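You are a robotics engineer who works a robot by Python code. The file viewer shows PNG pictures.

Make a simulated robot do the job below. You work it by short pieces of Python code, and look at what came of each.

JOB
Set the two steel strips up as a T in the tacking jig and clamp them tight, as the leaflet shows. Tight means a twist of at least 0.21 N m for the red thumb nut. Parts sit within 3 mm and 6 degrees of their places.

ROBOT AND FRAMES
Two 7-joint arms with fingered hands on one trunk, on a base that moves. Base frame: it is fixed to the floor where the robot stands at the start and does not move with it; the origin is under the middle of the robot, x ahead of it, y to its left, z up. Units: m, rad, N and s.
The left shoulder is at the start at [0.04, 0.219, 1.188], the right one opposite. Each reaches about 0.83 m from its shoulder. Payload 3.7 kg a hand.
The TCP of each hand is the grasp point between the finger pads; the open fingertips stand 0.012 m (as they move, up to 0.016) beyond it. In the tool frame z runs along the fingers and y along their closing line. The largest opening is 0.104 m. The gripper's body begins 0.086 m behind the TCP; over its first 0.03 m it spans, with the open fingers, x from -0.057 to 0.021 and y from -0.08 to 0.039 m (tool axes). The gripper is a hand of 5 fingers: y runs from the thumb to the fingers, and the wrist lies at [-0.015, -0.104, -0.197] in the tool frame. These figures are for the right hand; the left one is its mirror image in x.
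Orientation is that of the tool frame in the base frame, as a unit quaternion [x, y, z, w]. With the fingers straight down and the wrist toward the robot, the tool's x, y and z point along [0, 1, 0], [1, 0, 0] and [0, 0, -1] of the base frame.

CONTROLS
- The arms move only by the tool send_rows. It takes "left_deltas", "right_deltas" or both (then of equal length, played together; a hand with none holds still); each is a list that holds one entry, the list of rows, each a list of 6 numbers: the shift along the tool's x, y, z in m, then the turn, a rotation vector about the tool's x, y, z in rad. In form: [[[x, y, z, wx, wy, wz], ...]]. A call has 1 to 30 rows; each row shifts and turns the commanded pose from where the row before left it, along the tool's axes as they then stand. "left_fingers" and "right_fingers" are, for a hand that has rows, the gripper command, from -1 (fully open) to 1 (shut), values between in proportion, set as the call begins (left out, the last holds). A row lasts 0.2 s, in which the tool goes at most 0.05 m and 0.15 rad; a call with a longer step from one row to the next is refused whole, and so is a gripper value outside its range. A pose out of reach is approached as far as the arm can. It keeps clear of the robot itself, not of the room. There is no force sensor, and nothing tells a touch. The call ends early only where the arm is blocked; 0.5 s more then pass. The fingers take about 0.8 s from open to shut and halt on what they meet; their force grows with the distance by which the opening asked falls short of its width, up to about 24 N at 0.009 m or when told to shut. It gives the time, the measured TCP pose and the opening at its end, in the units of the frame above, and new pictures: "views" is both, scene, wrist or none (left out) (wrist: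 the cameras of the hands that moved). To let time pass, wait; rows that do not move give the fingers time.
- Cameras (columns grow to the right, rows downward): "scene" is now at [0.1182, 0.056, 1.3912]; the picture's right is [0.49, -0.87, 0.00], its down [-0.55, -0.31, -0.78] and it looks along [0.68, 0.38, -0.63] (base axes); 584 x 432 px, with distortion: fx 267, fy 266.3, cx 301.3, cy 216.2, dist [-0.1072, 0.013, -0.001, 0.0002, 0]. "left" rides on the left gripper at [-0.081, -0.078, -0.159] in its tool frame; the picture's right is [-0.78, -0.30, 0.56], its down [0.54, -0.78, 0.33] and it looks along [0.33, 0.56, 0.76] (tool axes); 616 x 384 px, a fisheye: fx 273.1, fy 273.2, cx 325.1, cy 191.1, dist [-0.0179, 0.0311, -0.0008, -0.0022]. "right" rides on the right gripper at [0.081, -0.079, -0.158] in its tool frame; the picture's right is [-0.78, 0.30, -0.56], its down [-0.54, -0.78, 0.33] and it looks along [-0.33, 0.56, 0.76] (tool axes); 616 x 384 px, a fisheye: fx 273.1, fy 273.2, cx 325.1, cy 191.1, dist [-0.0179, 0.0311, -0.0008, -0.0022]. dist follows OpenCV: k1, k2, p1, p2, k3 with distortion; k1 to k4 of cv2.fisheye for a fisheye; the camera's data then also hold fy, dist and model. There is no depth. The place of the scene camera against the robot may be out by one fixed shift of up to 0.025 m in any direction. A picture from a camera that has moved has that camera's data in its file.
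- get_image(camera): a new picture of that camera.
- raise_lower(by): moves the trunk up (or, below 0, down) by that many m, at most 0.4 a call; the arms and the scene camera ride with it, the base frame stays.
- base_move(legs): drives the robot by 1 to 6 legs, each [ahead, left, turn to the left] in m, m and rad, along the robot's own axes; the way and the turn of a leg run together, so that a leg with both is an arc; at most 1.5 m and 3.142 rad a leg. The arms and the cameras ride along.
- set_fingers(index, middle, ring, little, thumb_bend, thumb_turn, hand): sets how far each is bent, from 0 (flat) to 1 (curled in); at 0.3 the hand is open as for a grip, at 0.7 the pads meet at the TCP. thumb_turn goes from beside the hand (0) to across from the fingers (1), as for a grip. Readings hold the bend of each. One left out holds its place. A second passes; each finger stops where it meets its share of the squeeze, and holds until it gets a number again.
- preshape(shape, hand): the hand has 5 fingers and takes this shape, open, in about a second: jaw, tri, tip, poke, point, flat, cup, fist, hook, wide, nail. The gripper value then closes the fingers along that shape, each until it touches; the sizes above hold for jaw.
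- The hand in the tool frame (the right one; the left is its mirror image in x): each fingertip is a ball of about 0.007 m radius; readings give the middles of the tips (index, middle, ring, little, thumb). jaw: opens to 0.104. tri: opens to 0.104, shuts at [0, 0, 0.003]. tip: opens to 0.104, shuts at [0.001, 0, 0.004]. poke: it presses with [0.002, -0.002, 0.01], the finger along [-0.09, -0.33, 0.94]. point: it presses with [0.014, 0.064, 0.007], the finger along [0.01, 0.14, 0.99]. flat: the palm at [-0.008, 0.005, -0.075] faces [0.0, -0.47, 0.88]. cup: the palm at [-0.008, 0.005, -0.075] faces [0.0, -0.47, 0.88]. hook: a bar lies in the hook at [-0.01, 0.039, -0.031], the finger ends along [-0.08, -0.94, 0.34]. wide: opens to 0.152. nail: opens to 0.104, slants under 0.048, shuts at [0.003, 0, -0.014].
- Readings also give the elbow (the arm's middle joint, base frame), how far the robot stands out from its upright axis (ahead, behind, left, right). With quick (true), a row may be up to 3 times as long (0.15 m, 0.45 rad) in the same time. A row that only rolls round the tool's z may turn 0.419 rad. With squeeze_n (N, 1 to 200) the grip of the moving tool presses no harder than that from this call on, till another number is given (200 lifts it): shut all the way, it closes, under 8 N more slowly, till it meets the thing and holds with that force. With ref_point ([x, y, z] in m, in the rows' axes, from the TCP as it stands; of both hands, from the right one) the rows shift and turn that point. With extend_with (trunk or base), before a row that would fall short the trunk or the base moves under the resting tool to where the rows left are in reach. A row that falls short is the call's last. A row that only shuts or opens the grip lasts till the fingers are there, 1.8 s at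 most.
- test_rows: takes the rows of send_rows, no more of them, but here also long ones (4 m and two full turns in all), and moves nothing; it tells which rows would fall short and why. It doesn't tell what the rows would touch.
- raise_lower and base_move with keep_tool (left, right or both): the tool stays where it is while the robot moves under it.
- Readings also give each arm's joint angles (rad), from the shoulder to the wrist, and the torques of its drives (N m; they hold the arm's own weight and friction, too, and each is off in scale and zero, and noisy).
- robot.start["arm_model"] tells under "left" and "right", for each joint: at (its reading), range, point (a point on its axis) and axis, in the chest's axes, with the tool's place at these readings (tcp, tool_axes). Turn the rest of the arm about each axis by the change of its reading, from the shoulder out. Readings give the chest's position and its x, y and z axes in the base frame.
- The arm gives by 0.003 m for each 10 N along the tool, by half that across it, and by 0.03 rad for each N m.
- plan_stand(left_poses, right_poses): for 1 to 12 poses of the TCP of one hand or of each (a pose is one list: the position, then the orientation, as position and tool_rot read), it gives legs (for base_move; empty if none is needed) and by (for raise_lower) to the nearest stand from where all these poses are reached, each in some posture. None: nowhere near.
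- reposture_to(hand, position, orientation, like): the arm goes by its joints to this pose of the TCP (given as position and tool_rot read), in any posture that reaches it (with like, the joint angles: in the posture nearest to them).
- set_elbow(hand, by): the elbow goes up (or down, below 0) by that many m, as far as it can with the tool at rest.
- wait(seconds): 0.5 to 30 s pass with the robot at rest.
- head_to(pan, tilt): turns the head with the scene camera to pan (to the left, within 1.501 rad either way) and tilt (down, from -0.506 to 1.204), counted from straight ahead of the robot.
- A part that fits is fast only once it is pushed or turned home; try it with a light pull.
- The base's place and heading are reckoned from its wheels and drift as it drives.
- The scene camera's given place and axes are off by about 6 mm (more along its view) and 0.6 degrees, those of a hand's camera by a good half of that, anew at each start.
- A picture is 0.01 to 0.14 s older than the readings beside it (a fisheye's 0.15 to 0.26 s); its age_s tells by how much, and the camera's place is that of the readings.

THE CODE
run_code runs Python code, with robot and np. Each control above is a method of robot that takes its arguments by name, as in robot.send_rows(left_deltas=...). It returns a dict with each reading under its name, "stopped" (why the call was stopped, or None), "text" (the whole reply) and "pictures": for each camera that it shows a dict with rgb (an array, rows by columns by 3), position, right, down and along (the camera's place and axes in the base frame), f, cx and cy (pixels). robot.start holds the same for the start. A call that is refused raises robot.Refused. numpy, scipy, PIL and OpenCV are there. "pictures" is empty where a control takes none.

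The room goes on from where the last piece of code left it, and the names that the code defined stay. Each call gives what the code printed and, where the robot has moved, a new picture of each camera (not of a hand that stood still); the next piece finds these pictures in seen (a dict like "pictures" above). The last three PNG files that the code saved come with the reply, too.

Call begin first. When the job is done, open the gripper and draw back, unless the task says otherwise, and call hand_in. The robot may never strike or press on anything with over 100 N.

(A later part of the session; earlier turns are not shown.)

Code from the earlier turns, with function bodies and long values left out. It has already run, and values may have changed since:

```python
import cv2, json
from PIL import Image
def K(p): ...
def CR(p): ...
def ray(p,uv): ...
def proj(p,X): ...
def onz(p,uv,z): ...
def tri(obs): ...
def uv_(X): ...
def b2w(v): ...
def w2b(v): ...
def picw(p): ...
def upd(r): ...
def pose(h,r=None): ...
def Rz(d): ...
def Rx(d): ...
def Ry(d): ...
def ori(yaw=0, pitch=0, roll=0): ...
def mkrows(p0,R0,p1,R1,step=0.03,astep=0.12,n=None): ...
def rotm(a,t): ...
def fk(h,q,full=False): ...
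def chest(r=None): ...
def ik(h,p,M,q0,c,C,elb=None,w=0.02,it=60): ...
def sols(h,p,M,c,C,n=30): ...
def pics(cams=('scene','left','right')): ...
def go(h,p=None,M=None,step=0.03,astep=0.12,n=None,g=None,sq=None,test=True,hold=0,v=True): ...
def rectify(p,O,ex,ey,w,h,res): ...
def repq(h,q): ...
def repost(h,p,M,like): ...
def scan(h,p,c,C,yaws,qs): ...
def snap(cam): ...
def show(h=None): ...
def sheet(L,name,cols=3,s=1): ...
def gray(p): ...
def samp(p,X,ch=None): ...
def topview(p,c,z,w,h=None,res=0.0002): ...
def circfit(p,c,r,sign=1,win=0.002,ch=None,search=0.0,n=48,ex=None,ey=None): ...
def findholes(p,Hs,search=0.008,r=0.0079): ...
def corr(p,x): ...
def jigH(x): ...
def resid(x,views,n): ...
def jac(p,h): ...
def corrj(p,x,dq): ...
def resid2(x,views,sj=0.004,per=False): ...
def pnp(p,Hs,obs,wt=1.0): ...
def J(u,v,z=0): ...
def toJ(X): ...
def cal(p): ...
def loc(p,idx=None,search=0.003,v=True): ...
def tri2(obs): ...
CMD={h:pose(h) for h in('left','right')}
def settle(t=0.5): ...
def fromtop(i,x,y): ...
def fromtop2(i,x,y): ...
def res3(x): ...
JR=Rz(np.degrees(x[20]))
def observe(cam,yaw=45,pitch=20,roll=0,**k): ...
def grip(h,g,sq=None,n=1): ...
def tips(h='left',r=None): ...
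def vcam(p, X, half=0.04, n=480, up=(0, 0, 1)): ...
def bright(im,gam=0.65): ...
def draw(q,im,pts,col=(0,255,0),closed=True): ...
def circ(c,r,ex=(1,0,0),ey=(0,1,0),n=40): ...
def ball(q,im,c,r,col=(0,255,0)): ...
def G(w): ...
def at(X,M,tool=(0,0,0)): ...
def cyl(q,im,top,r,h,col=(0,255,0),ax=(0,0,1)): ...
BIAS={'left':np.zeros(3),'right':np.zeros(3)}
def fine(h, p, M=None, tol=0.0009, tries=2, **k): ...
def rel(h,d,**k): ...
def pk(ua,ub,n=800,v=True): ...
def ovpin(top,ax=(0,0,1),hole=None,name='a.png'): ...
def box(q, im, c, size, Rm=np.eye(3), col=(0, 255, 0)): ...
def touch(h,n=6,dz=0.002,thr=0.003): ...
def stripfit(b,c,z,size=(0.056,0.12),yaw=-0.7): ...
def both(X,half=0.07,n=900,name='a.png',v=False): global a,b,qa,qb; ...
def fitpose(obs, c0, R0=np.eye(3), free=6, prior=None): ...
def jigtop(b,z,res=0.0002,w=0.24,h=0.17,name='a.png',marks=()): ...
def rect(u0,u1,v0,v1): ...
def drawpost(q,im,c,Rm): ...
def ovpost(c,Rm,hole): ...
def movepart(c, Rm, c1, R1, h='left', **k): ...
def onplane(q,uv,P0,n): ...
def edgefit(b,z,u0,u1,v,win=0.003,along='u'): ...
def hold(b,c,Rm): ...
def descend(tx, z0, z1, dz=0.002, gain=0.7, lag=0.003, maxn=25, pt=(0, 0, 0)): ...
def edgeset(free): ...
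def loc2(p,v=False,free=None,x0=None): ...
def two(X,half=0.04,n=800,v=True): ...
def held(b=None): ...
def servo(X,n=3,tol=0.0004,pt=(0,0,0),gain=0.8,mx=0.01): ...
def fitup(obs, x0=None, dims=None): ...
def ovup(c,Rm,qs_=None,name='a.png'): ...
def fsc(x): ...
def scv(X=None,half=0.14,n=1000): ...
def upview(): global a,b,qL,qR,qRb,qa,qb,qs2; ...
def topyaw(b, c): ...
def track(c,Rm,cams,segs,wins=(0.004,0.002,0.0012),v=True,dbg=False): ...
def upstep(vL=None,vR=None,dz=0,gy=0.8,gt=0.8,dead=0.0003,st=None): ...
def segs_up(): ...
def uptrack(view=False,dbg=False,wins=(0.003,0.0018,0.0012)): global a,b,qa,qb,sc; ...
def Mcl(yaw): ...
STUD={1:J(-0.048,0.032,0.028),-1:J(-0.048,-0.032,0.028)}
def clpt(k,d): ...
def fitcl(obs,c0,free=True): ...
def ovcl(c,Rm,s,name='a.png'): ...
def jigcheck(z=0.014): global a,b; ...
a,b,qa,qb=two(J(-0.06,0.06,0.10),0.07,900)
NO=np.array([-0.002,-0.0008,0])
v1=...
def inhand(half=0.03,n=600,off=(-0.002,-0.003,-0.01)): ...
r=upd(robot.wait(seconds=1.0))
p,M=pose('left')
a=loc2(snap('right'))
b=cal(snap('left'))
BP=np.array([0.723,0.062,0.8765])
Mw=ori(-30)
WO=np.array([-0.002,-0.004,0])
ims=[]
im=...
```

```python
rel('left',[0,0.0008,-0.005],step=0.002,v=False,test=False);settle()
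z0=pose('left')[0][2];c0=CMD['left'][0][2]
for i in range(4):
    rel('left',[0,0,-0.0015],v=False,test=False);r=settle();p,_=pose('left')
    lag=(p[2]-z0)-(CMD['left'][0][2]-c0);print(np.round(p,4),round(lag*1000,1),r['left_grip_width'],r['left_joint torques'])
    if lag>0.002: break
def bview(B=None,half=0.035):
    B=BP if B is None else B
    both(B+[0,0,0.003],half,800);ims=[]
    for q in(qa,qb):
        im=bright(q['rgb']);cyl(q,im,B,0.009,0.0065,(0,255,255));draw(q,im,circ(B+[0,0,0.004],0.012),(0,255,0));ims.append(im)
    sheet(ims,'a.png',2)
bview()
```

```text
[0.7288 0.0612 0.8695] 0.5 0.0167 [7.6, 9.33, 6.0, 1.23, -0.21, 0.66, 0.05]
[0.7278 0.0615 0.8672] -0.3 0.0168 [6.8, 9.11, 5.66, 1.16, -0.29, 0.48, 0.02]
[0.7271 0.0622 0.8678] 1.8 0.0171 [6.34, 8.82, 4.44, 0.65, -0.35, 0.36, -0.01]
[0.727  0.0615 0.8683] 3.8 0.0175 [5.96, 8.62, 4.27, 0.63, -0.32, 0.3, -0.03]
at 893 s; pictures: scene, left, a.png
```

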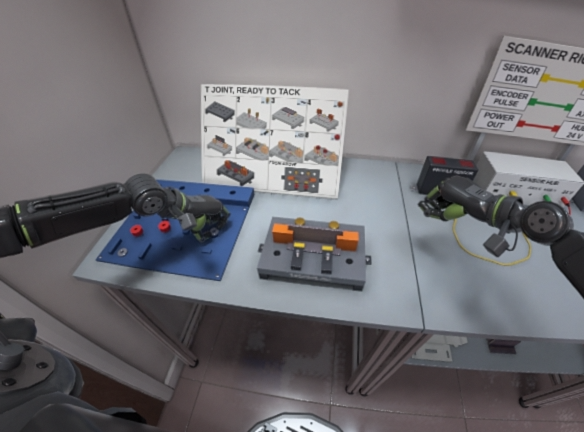

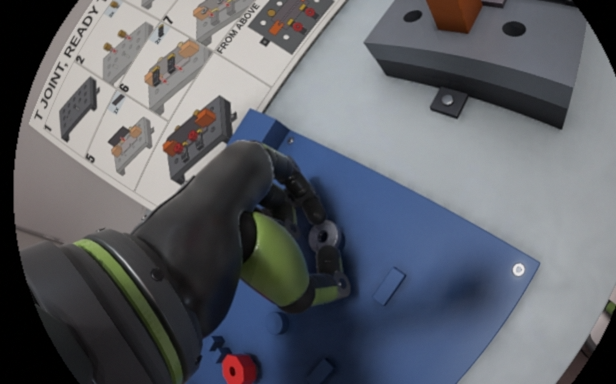

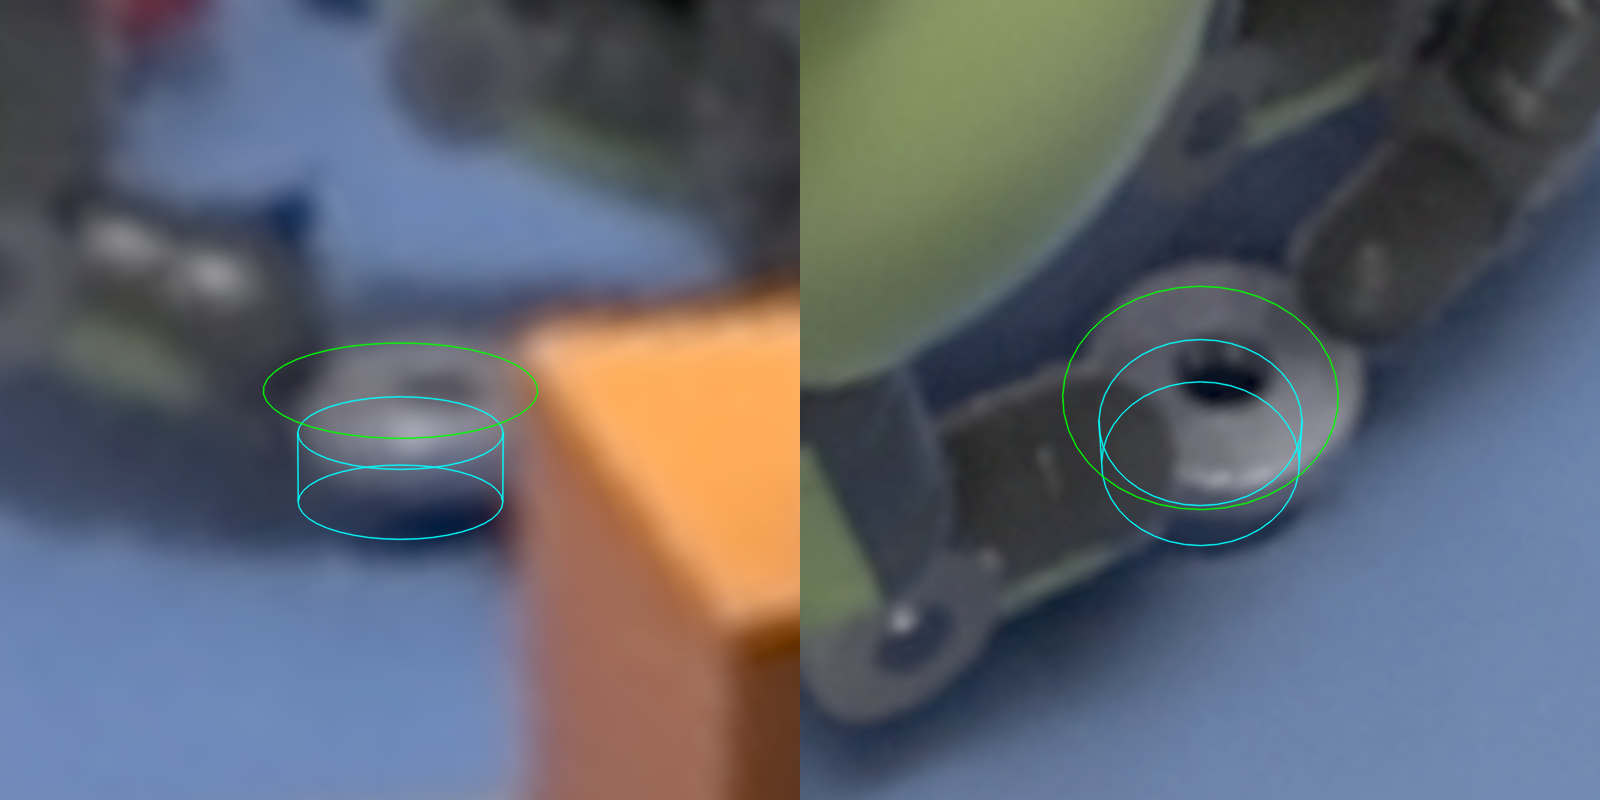

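```python
rel('left',[0,0,0.0025],v=False,test=False);grip('left',G(0.034));rel('left',[0,0,0.012],step=0.006,v=False);rel('left',[0,0,0.05],v=False)
upd(robot.preshape(shape='tri',hand='left'));grip('left',G(0.036))
Mt=ori(-100)
go('left',[0.723,0.06,0.93],Mt);fine('left',[0.7245,0.0605,0.905],Mt);settle()
b=cal(snap('left'))
def wtop(b,X,name='b.png',r=0.012):
    im=bright(topview(b,X[:2],X[2],0.06,0.06,0.0001));cv2.circle(im,(300,300),int(r*1e4),(0,255,0),1);cv2.circle(im,(300,300),45,(0,255,0),1)
    if name: Image.fromarray(im).save(name)
    return im
wtop(b,np.array([0.7245,0.0605,0.8805]))
bview()
```

```text
l p [0.7275 0.0613 0.9292] err [ 4.5  1.3 -0.8] [-0.4 -0.  -0.2] w 0.0356 q [ 0.95  1.2  -0.87  1.3   1.98 -1.52 -1.44] elb [0.47 0.23 1.12]
l at [0.7248 0.0607 0.9046] err [ 0.3  0.2 -0.4] bias [-4.2 -1.4  0.2] w 0.0356
at 903 s; pictures: scene, left, b.png, a.png
```

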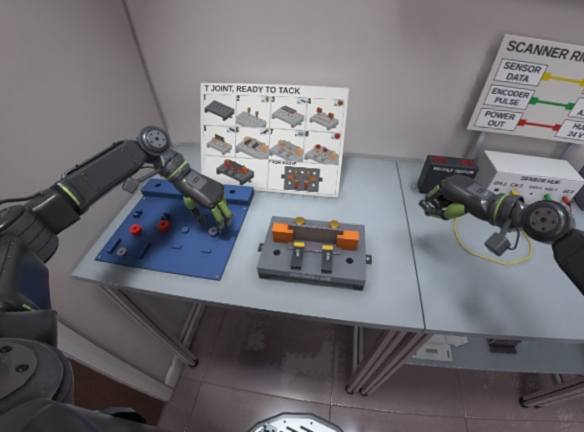

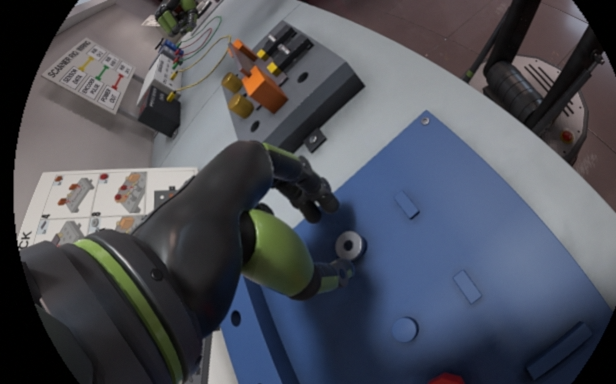

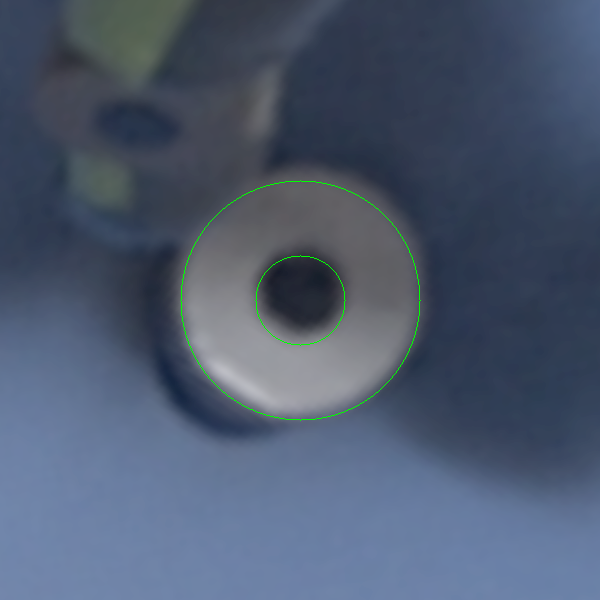

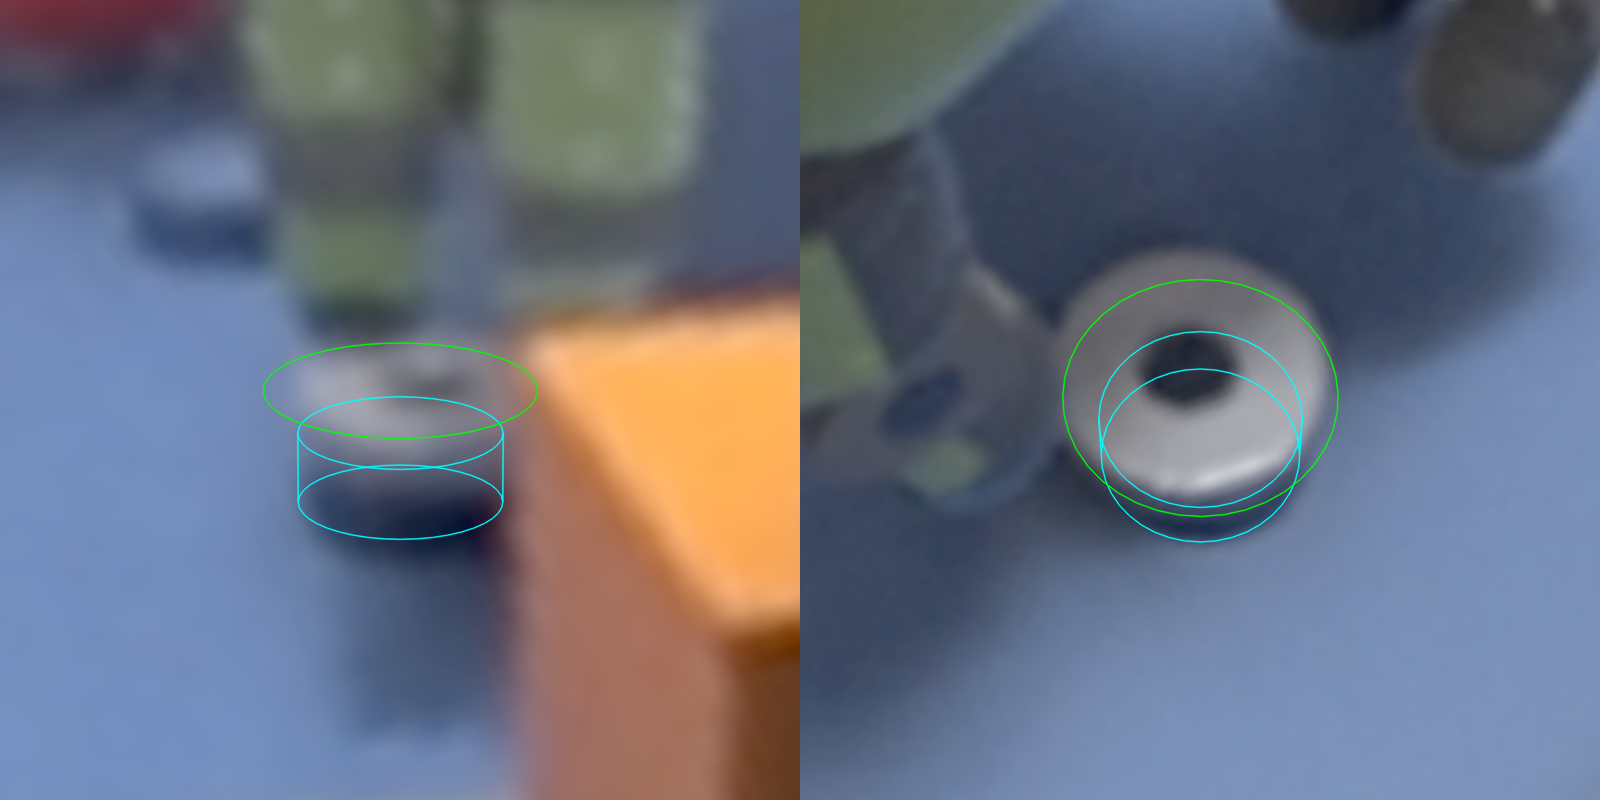

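```python
Wc=np.array([0.7254,0.0604,0.8805])
fine('left',np.r_[(Wc-Mt@[0,0.0008,0])[:2],0.8822],Mt,step=0.006)
r=grip('left',1,sq=8);r=settle();print(r['left_grip_width'],np.round(np.array(r['left_fingertips'])[[0,1,4]].ravel()*1000,1));show('left')
both(Wc,0.035,700);ims=[bright(qa['rgb']),bright(qb['rgb'])]
rel('left',[0,0,0.016],step=0.004,test=False);r=settle();print(r['left_grip_width'],np.round(np.array(r['left_fingertips'])[[0,1,4]].ravel()*1000,1))
both(Wc+[0,0,0.014],0.035,700);sheet(ims+[bright(qa['rgb']),bright(qb['rgb'])],'a.png',2)
```

```text
l at [0.7256 0.0615 0.8822] err [0.  0.3 0. ] bias [-3.  -0.9  1.7] w 0.0356
0.0165 [ -8.   16.3   3.5   9.3  11.9   3.4   0.1 -16.3   4.1]
l p [0.7254 0.0617 0.8822] err [ 2.9  1.4 -1.7] [-0.3  0.1 -0.1] w 0.0165 q [ 0.86  1.17 -0.88  1.26  1.97 -1.44 -1.51] elb [0.47 0.23 1.11]
l p [0.7271 0.0607 0.8984] err [ 4.6  0.4 -1.5] [-0.3  0.1 -0.1] w 0.0134 q [ 0.88  1.18 -0.87  1.27  1.97 -1.47 -1.48] elb [0.47 0.23 1.11]
0.0125 [-7.8  9.6  3.   7.8  9.2  2.5 -0.6 -8.9  0.7]
at 910 s; pictures: scene, left, a.png
```

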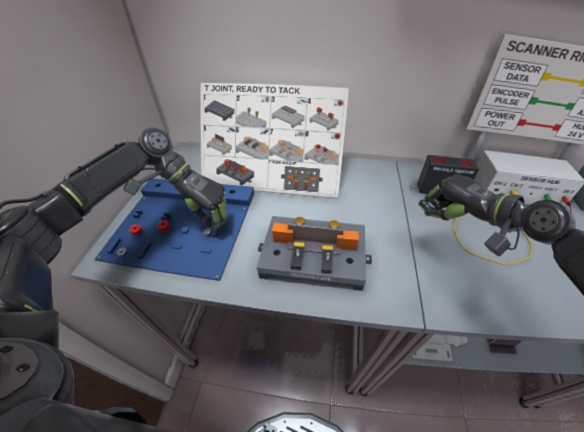

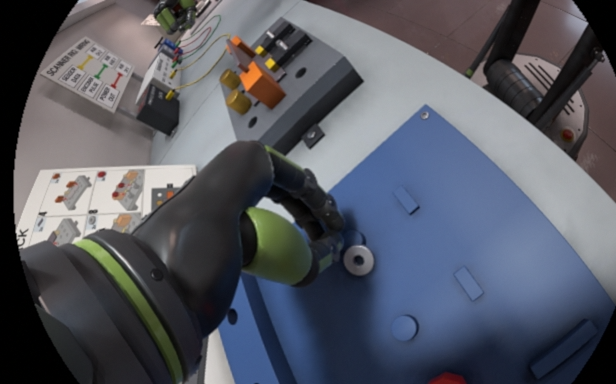

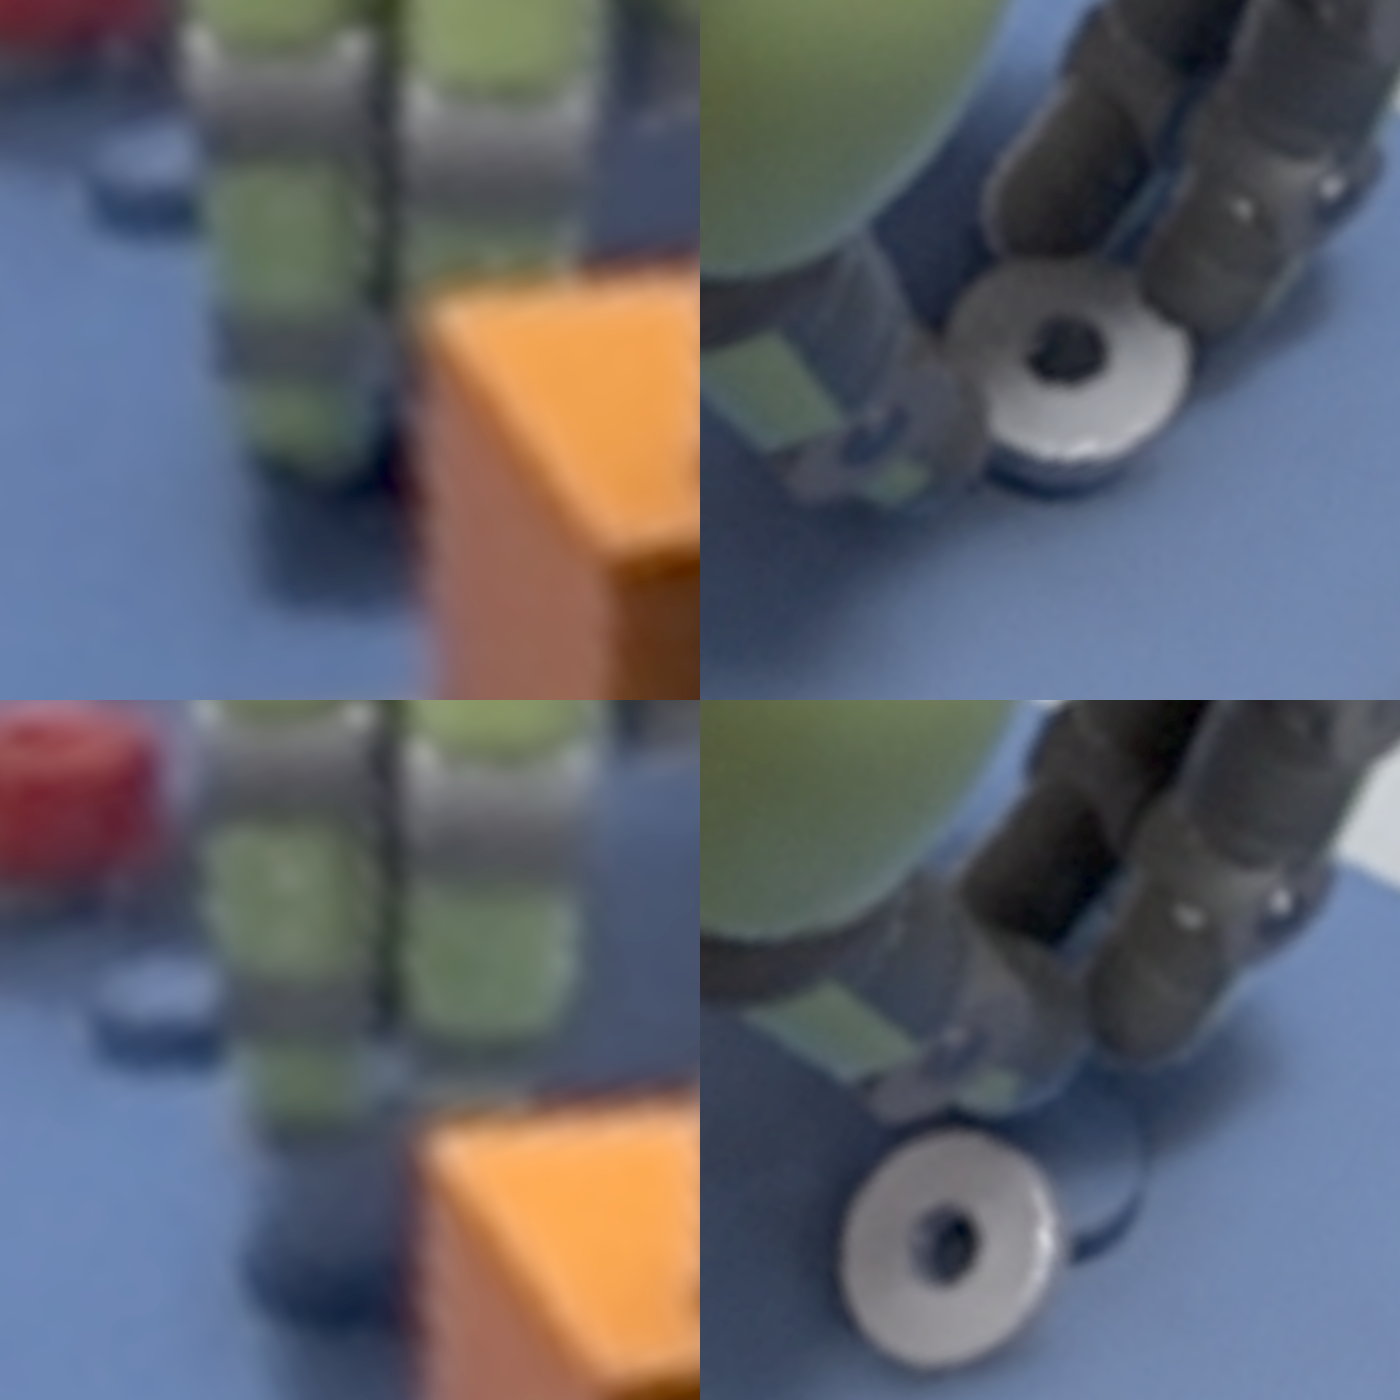

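```python
rel('left',[0,0,0.035],v=False);upd(robot.preshape(shape='nail',hand='left'));grip('left',G(0.034))
go('left',[0.72,0.08,0.92],ori(0));settle();b=cal(snap('left'));v4=b
wtop(b,np.array([0.72,0.078,0.875]))
both(np.array([0.72,0.075,0.875]),0.035,700)
```

```text
l p [0.724  0.0799 0.9184] err [ 4.  -0.1 -1.6] [-0.2 -0.3  0.2] w 0.0338 q [ 0.66  1.54 -0.88  2.02  0.91 -0.97  1.  ] elb [0.4  0.28 1.17]
at 919 s; pictures: scene, left, b.png, a.png
```

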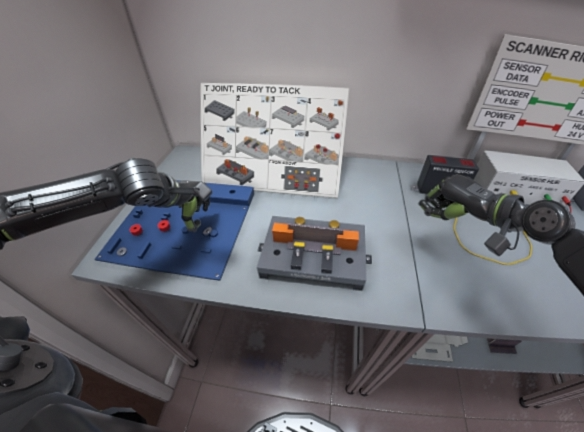

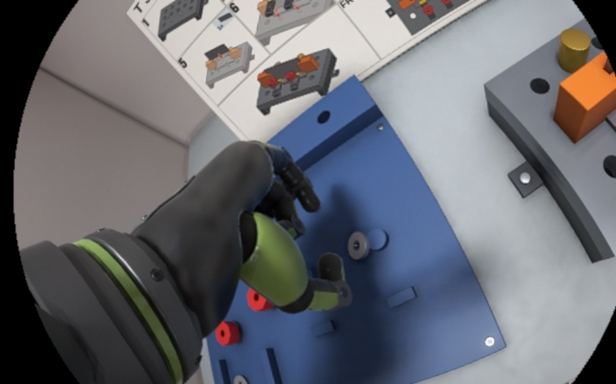

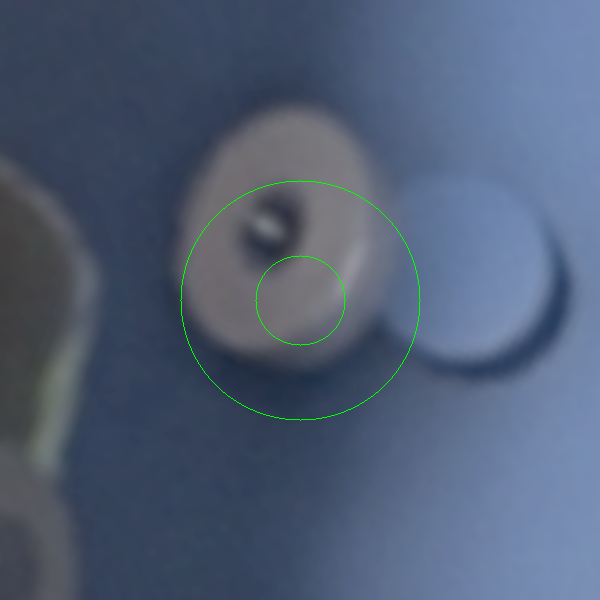

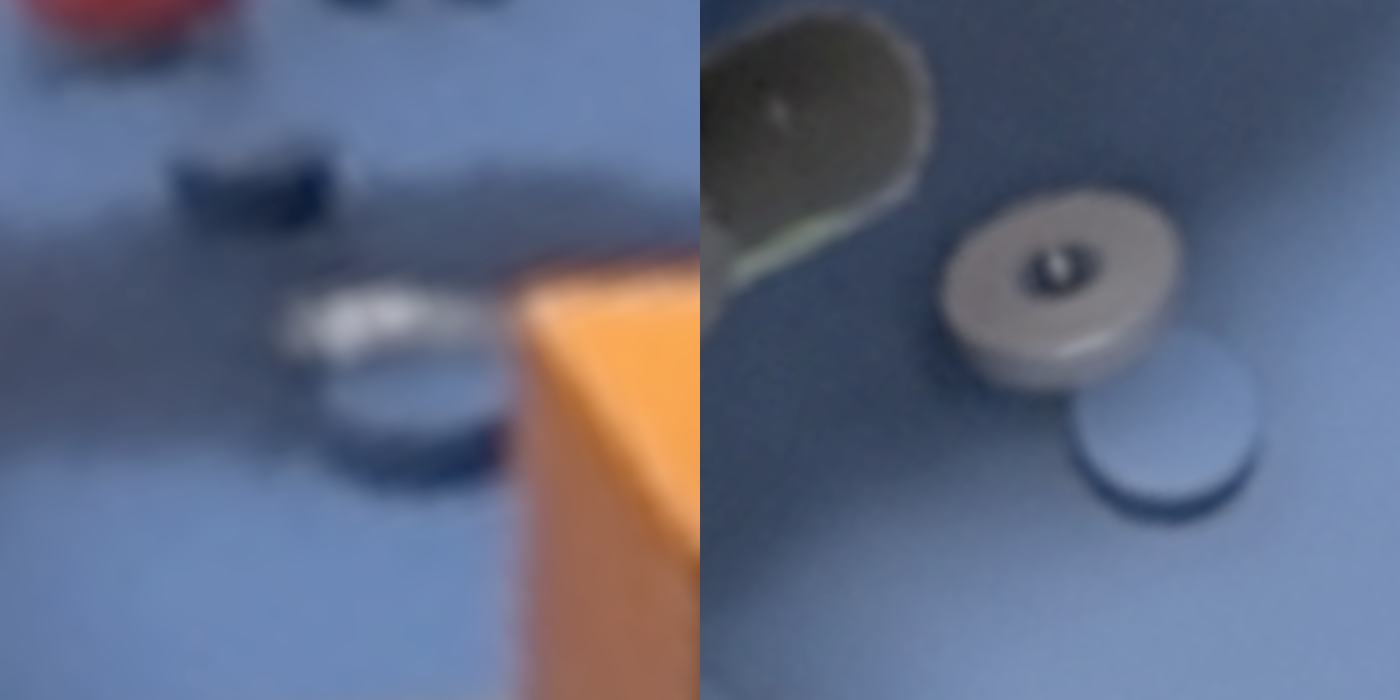

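```python
Wc=np.array([0.726,0.0792,0.8755]);Mw=ori(-10)
fine('left',np.r_[(Wc-Mw@NO)[:2],0.872],Mw,step=0.012)
settle();b=cal(snap('left'));wtop(b,np.array([0.726,0.0798,0.8775]))
def nails_down(n=10,dz=0.0015,thr=0.002):
    z0=pose('left')[0][2];c0=CMD['left'][0][2];lags=[0]
    for i in range(n):
        rel('left',[0,0,-dz],v=False,test=False);r=settle();p,_=pose('left')
        lag=(p[2]-z0)-(CMD['left'][0][2]-c0);print(np.round(p,4),round(lag*1000,1),r['left_joint torques'][:3])
        if lag-min(lags)>thr and p[2]<0.8625: return True
        lags.append(lag)
    return False
rel('left',[0,0,-0.008],step=0.003,v=False,test=False);settle()
nails_down(5)
both(Wc,0.035,700)
```

```text
l at [0.7263 0.0809 0.8722] err [-0.8 -0.1  0.2] bias [-3.  -0.9  1.7] w 0.0338
[0.7274 0.0807 0.8621] -0.2 [7.75, 10.17, 6.29]
[0.7267 0.081  0.8613] 0.5 [7.51, 10.52, 6.12]
[0.7272 0.0814 0.8598] 0.5 [7.45, 10.35, 6.08]
[0.7271 0.0809 0.8595] 1.7 [6.57, 9.69, 5.54]
[0.7273 0.0811 0.8591] 2.8 [5.7, 9.95, 4.56]
at 927 s; pictures: scene, left, b.png, a.png
```

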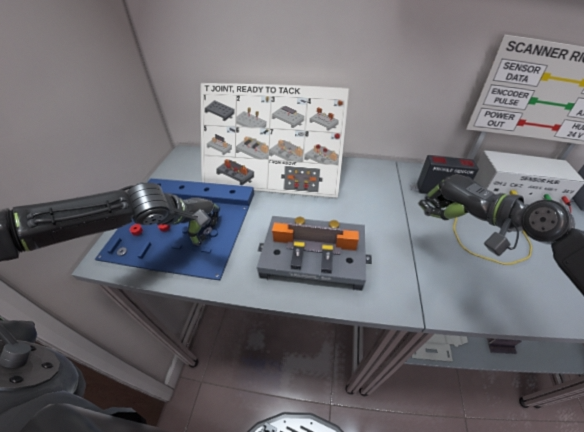

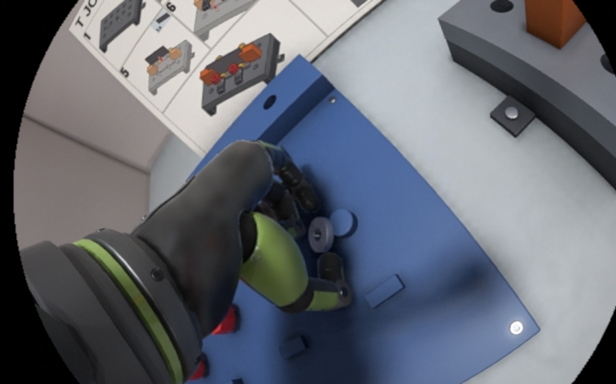

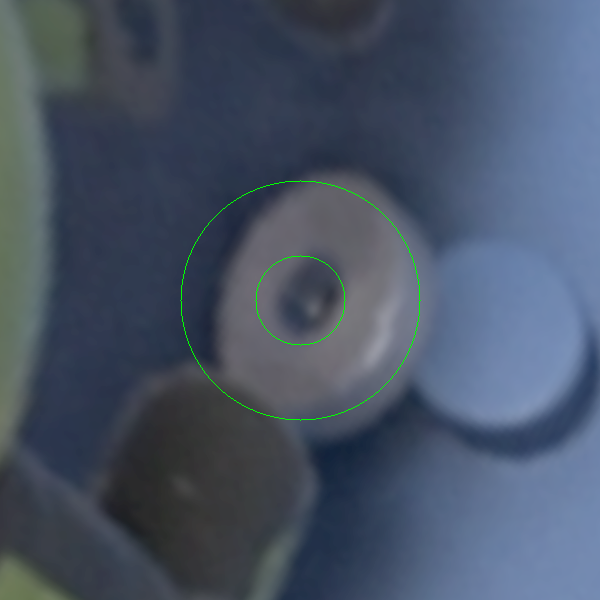

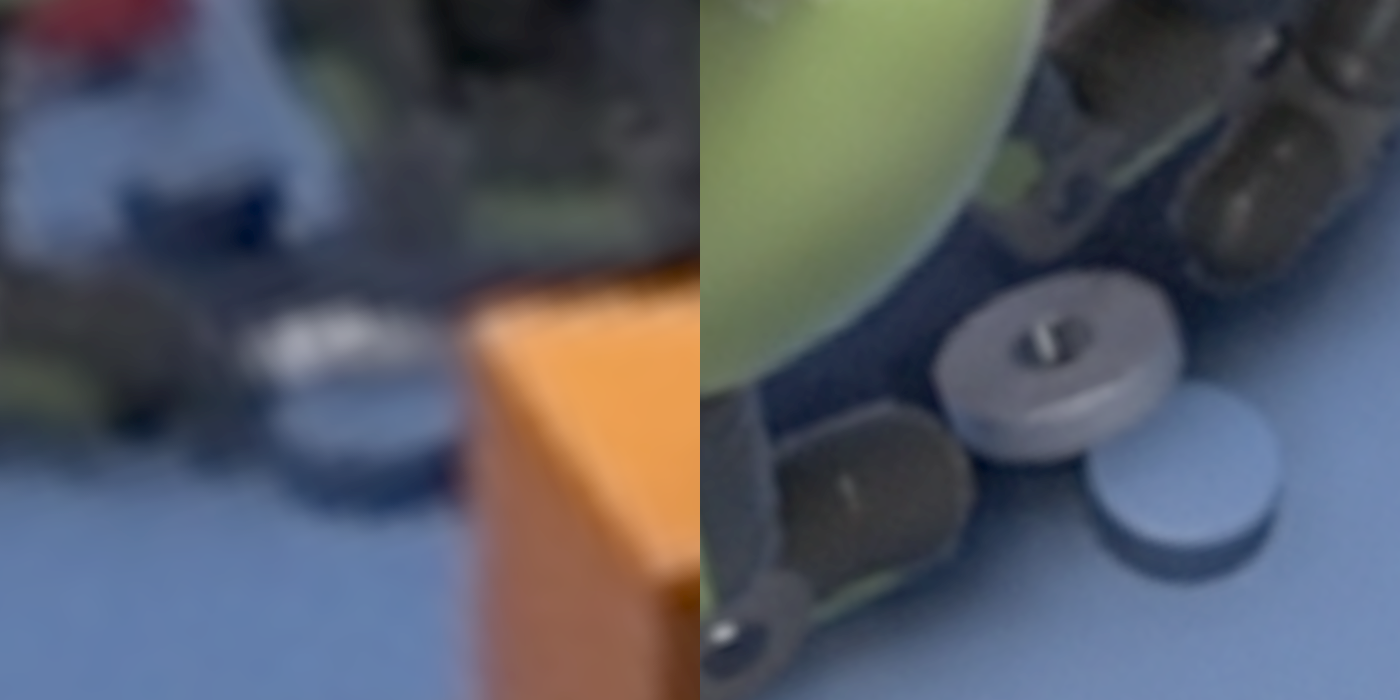

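```python
rel('left',[0,0,0.0018],v=False,test=False)
r=grip('left',1,sq=5);r=settle();print(r['left_grip_width'],np.round(np.array(r['left_fingertips'])[[0,4]].ravel()*1000,1));show('left')
ims=[inhand()]
rel('left',[0,0,0.016],step=0.006,test=False);r=settle();print(r['left_grip_width'],np.round(np.array(r['left_fingertips'])[[0,4]].ravel()*1000,1))
ims.append(inhand())
p,M=pose('left');a=loc2(snap('right'));ims.append(bright(vcam(a,p+M@[0,0,-0.012],0.03,600)['rgb']))
sheet(ims,'a.png',3)
```

```text
0.0175 [ -3.6  15.  -13.7  -2.5 -18.1 -15.1]
l p [0.7268 0.0819 0.8591] err [ 2.7  1.8 -0.9] [-0.3  0.2  0.2] w 0.0175 q [ 0.57  1.48 -0.95  1.9   0.89 -0.73  0.82] elb [0.41 0.28 1.15]
l p [0.7265 0.0808 0.8738] err [ 2.4  0.7 -2.2] [-0.1  0.2  0.2] w 0.0171 q [ 0.59  1.51 -0.93  1.92  0.94 -0.76  0.8 ] elb [0.4  0.28 1.16]
0.0171 [ -2.6  15.7 -14.   -3.4 -17.  -14.9]
at 931 s; pictures: scene, left, a.png
```

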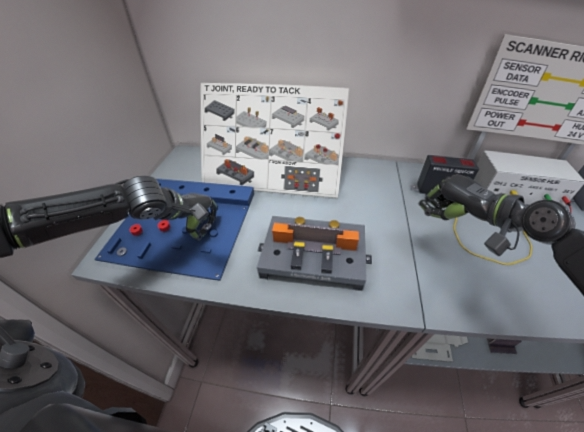

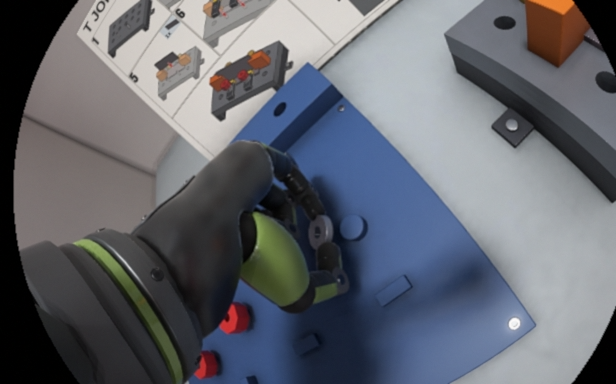

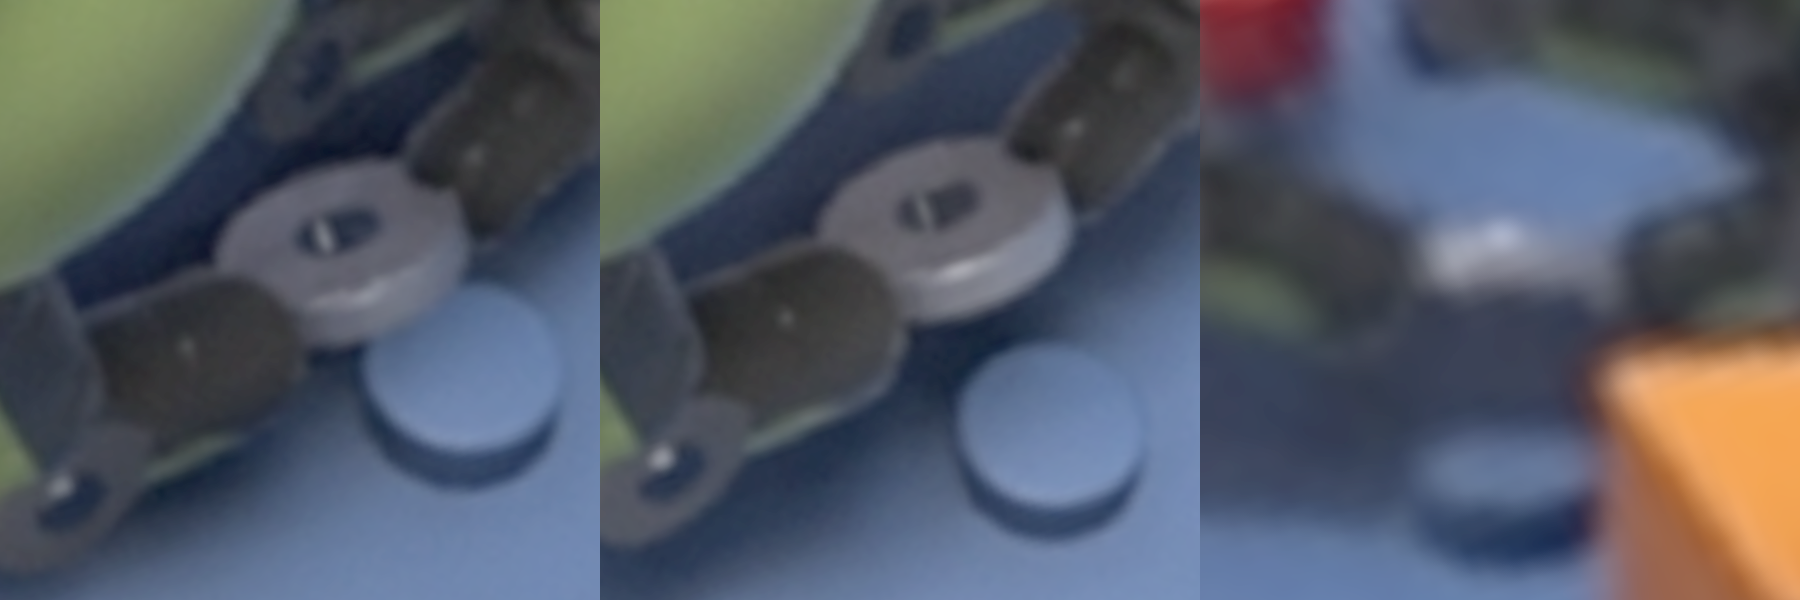

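```python
Mw=ori(-100);WO=np.array([-0.003,-0.0007,0])
rel('left',[0,0,0.02],step=0.008,v=False)
go('left',np.r_[(BP-Mw@WO)[:2],0.895]+BIAS['left'],Mw,step=0.012,astep=0.1);settle();ims=[inhand()]
fine('left',np.r_[(BP-Mw@WO)[:2],0.872],Mw,step=0.006)
z0=pose('left')[0][2];c0=CMD['left'][0][2];lags=[0]
for i in range(8):
    rel('left',[0,0,-0.0013],v=False,test=False);r=settle();p,_=pose('left')
    lag=(p[2]-z0)-(CMD['left'][0][2]-c0);print(np.round(p,4),round(lag*1000,1),r['left_grip_width'],r['left_joint torques'][:4])
    if lag-min(lags)>0.0015 or p[2]<0.8625: break
    lags.append(lag)
ims.append(inhand());sheet(ims,'b.png',2)
bview()
```

```text
l p [0.7269 0.0601 0.8947] err [ 4.1  0.2 -2. ] [0.1 0.1 0.2] w 0.0171 q [ 0.86  1.17 -0.86  1.27  1.95 -1.46 -1.48] elb [0.47 0.23 1.11]
l at [0.7265 0.0611 0.8712] err [ 0.7  0.3 -0.8] bias [-2.6  0.5  1.3] w 0.0171
[0.7264 0.0611 0.8702] 0.3 0.0171 [11.14, 8.72, 5.83, 1.65]
[0.7261 0.0622 0.8691] 0.5 0.0169 [11.1, 8.63, 5.72, 1.96]
[0.7279 0.0615 0.8675] 0.2 0.0177 [11.27, 8.79, 5.64, 1.96]
[0.7268 0.0606 0.8655] -0.5 0.0181 [11.41, 8.45, 5.57, 1.97]
[0.7269 0.0616 0.8642] -0.5 0.018 [11.02, 8.27, 5.22, 1.86]
[0.7254 0.0611 0.8626] -0.8 0.0181 [10.82, 8.24, 5.34, 1.97]
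[0.7255 0.0614 0.8624] 0.3 0.0181 [10.93, 8.25, 5.43, 1.82]
at 946 s; pictures: scene, left, b.png, a.png
```

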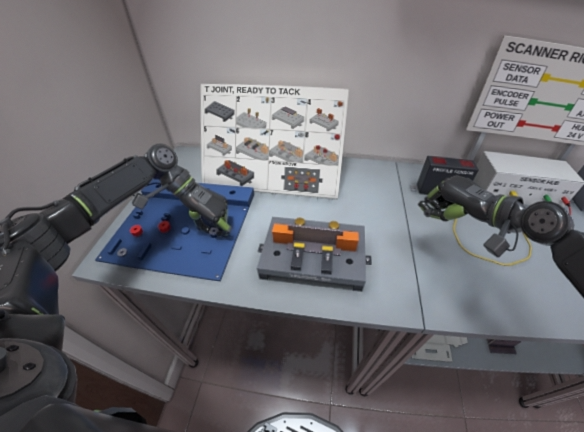

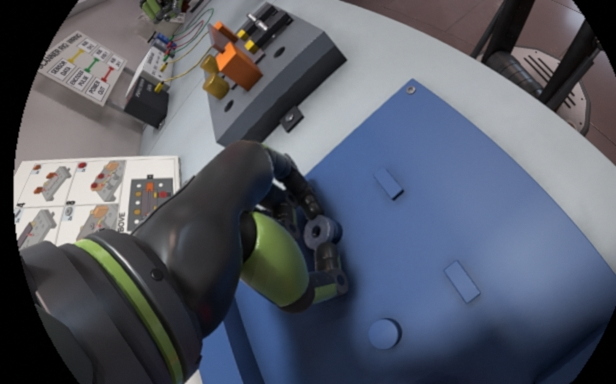

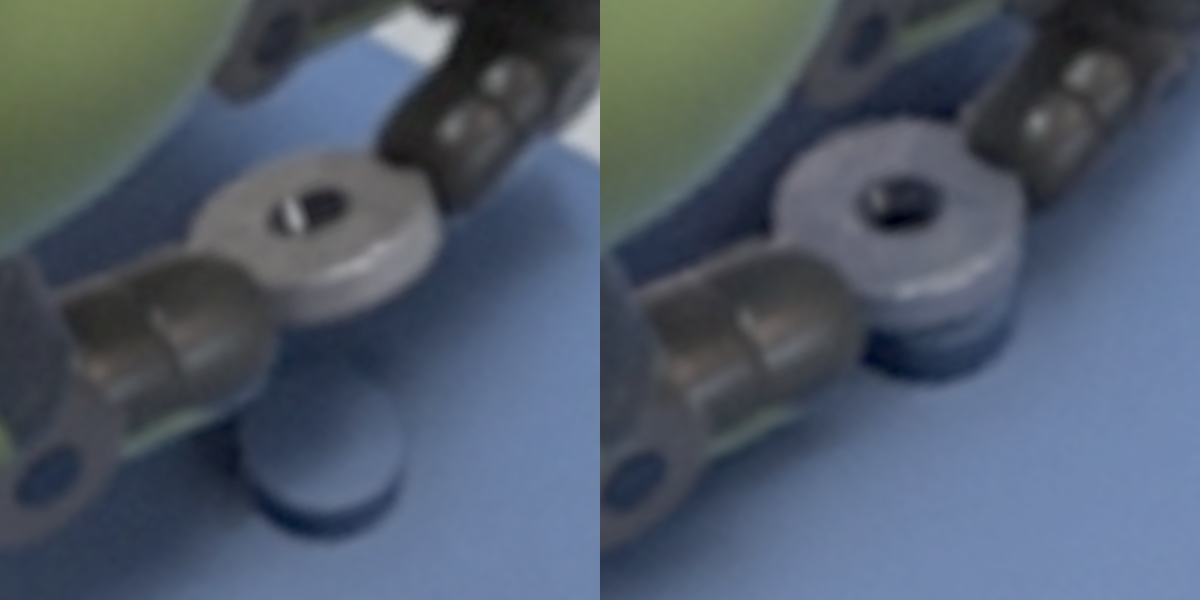

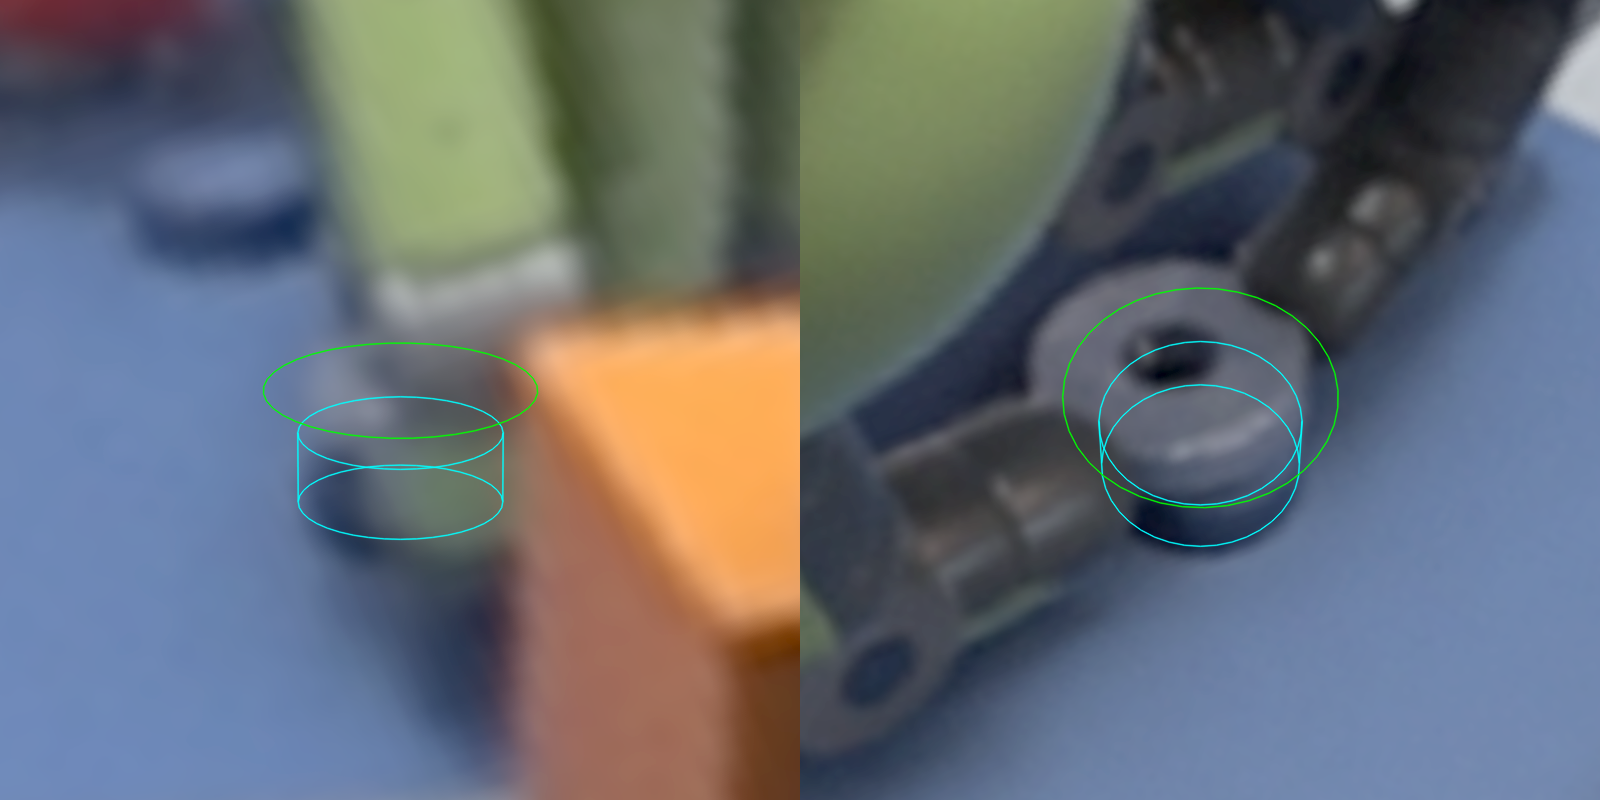

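```python
Xw=onz(qb,(368,356),0.8815);print(Xw);hold(b,Xw,np.eye(3))
rel('left',[0,0,0.012],step=0.004,v=False);rel('left',[0,0,0.085],step=0.012,v=False)
go('left',J(-0.05,0.032,0.055)-Mw@WO+BIAS['left']*[1,1,0],Mw,step=0.014);settle()
servo((-0.048,0.032,0.042),n=3,mx=0.02)
WD=dict(r=0.0123,h=0.0045,t=0.005)
def ovw(c,Rm,s,half=0.03):
    global a,b,qa,qb
    ims=[];raw=[]
    for q in (qa,qb):
        im=bright(q['rgb']);raw.append(im.copy());cyl(q,im,c,WD['r'],WD['t'],(0,255,0),Rm[:,2]);draw(q,im,[c+Rm@[WD['h']*np.cos(t),WD['h']*np.sin(t),0] for t in np.linspace(0,6.28,30)],(255,255,0));cyl(q,im,STUD[s],0.004,0.014,(0,255,255),JR[:,2]);ims.append(im)
    sheet(ims,'a.png',2);sheet(raw,'b.png',2)
a,b,qa,qb=two(J(-0.048,0.032,0.033),0.03,800)
c,Rm=held(b);ovw(c,Rm,1)
```

```text
[0.7272 0.0608 0.8815]
l p [ 0.6545 -0.1655  0.9612] err [ 4.3  1.2 -1.1] [0.1 0.1 0.2] w 0.0181 q [ 1.05  0.94 -0.96  1.81  1.73 -1.3  -0.7 ] elb [0.52 0.17 1.1 ]
servo [-47.4  31.8  42.5]
right inliers 95 of 135 [ 5.8  1.3 -1.1 -5.2  3.2 -0.6]
left inliers 61 of 106 [ 1.1 -1.1 -0.   0.4 -0.1 -1.6]
at 958 s; pictures: scene, left, a.png, b.png
```

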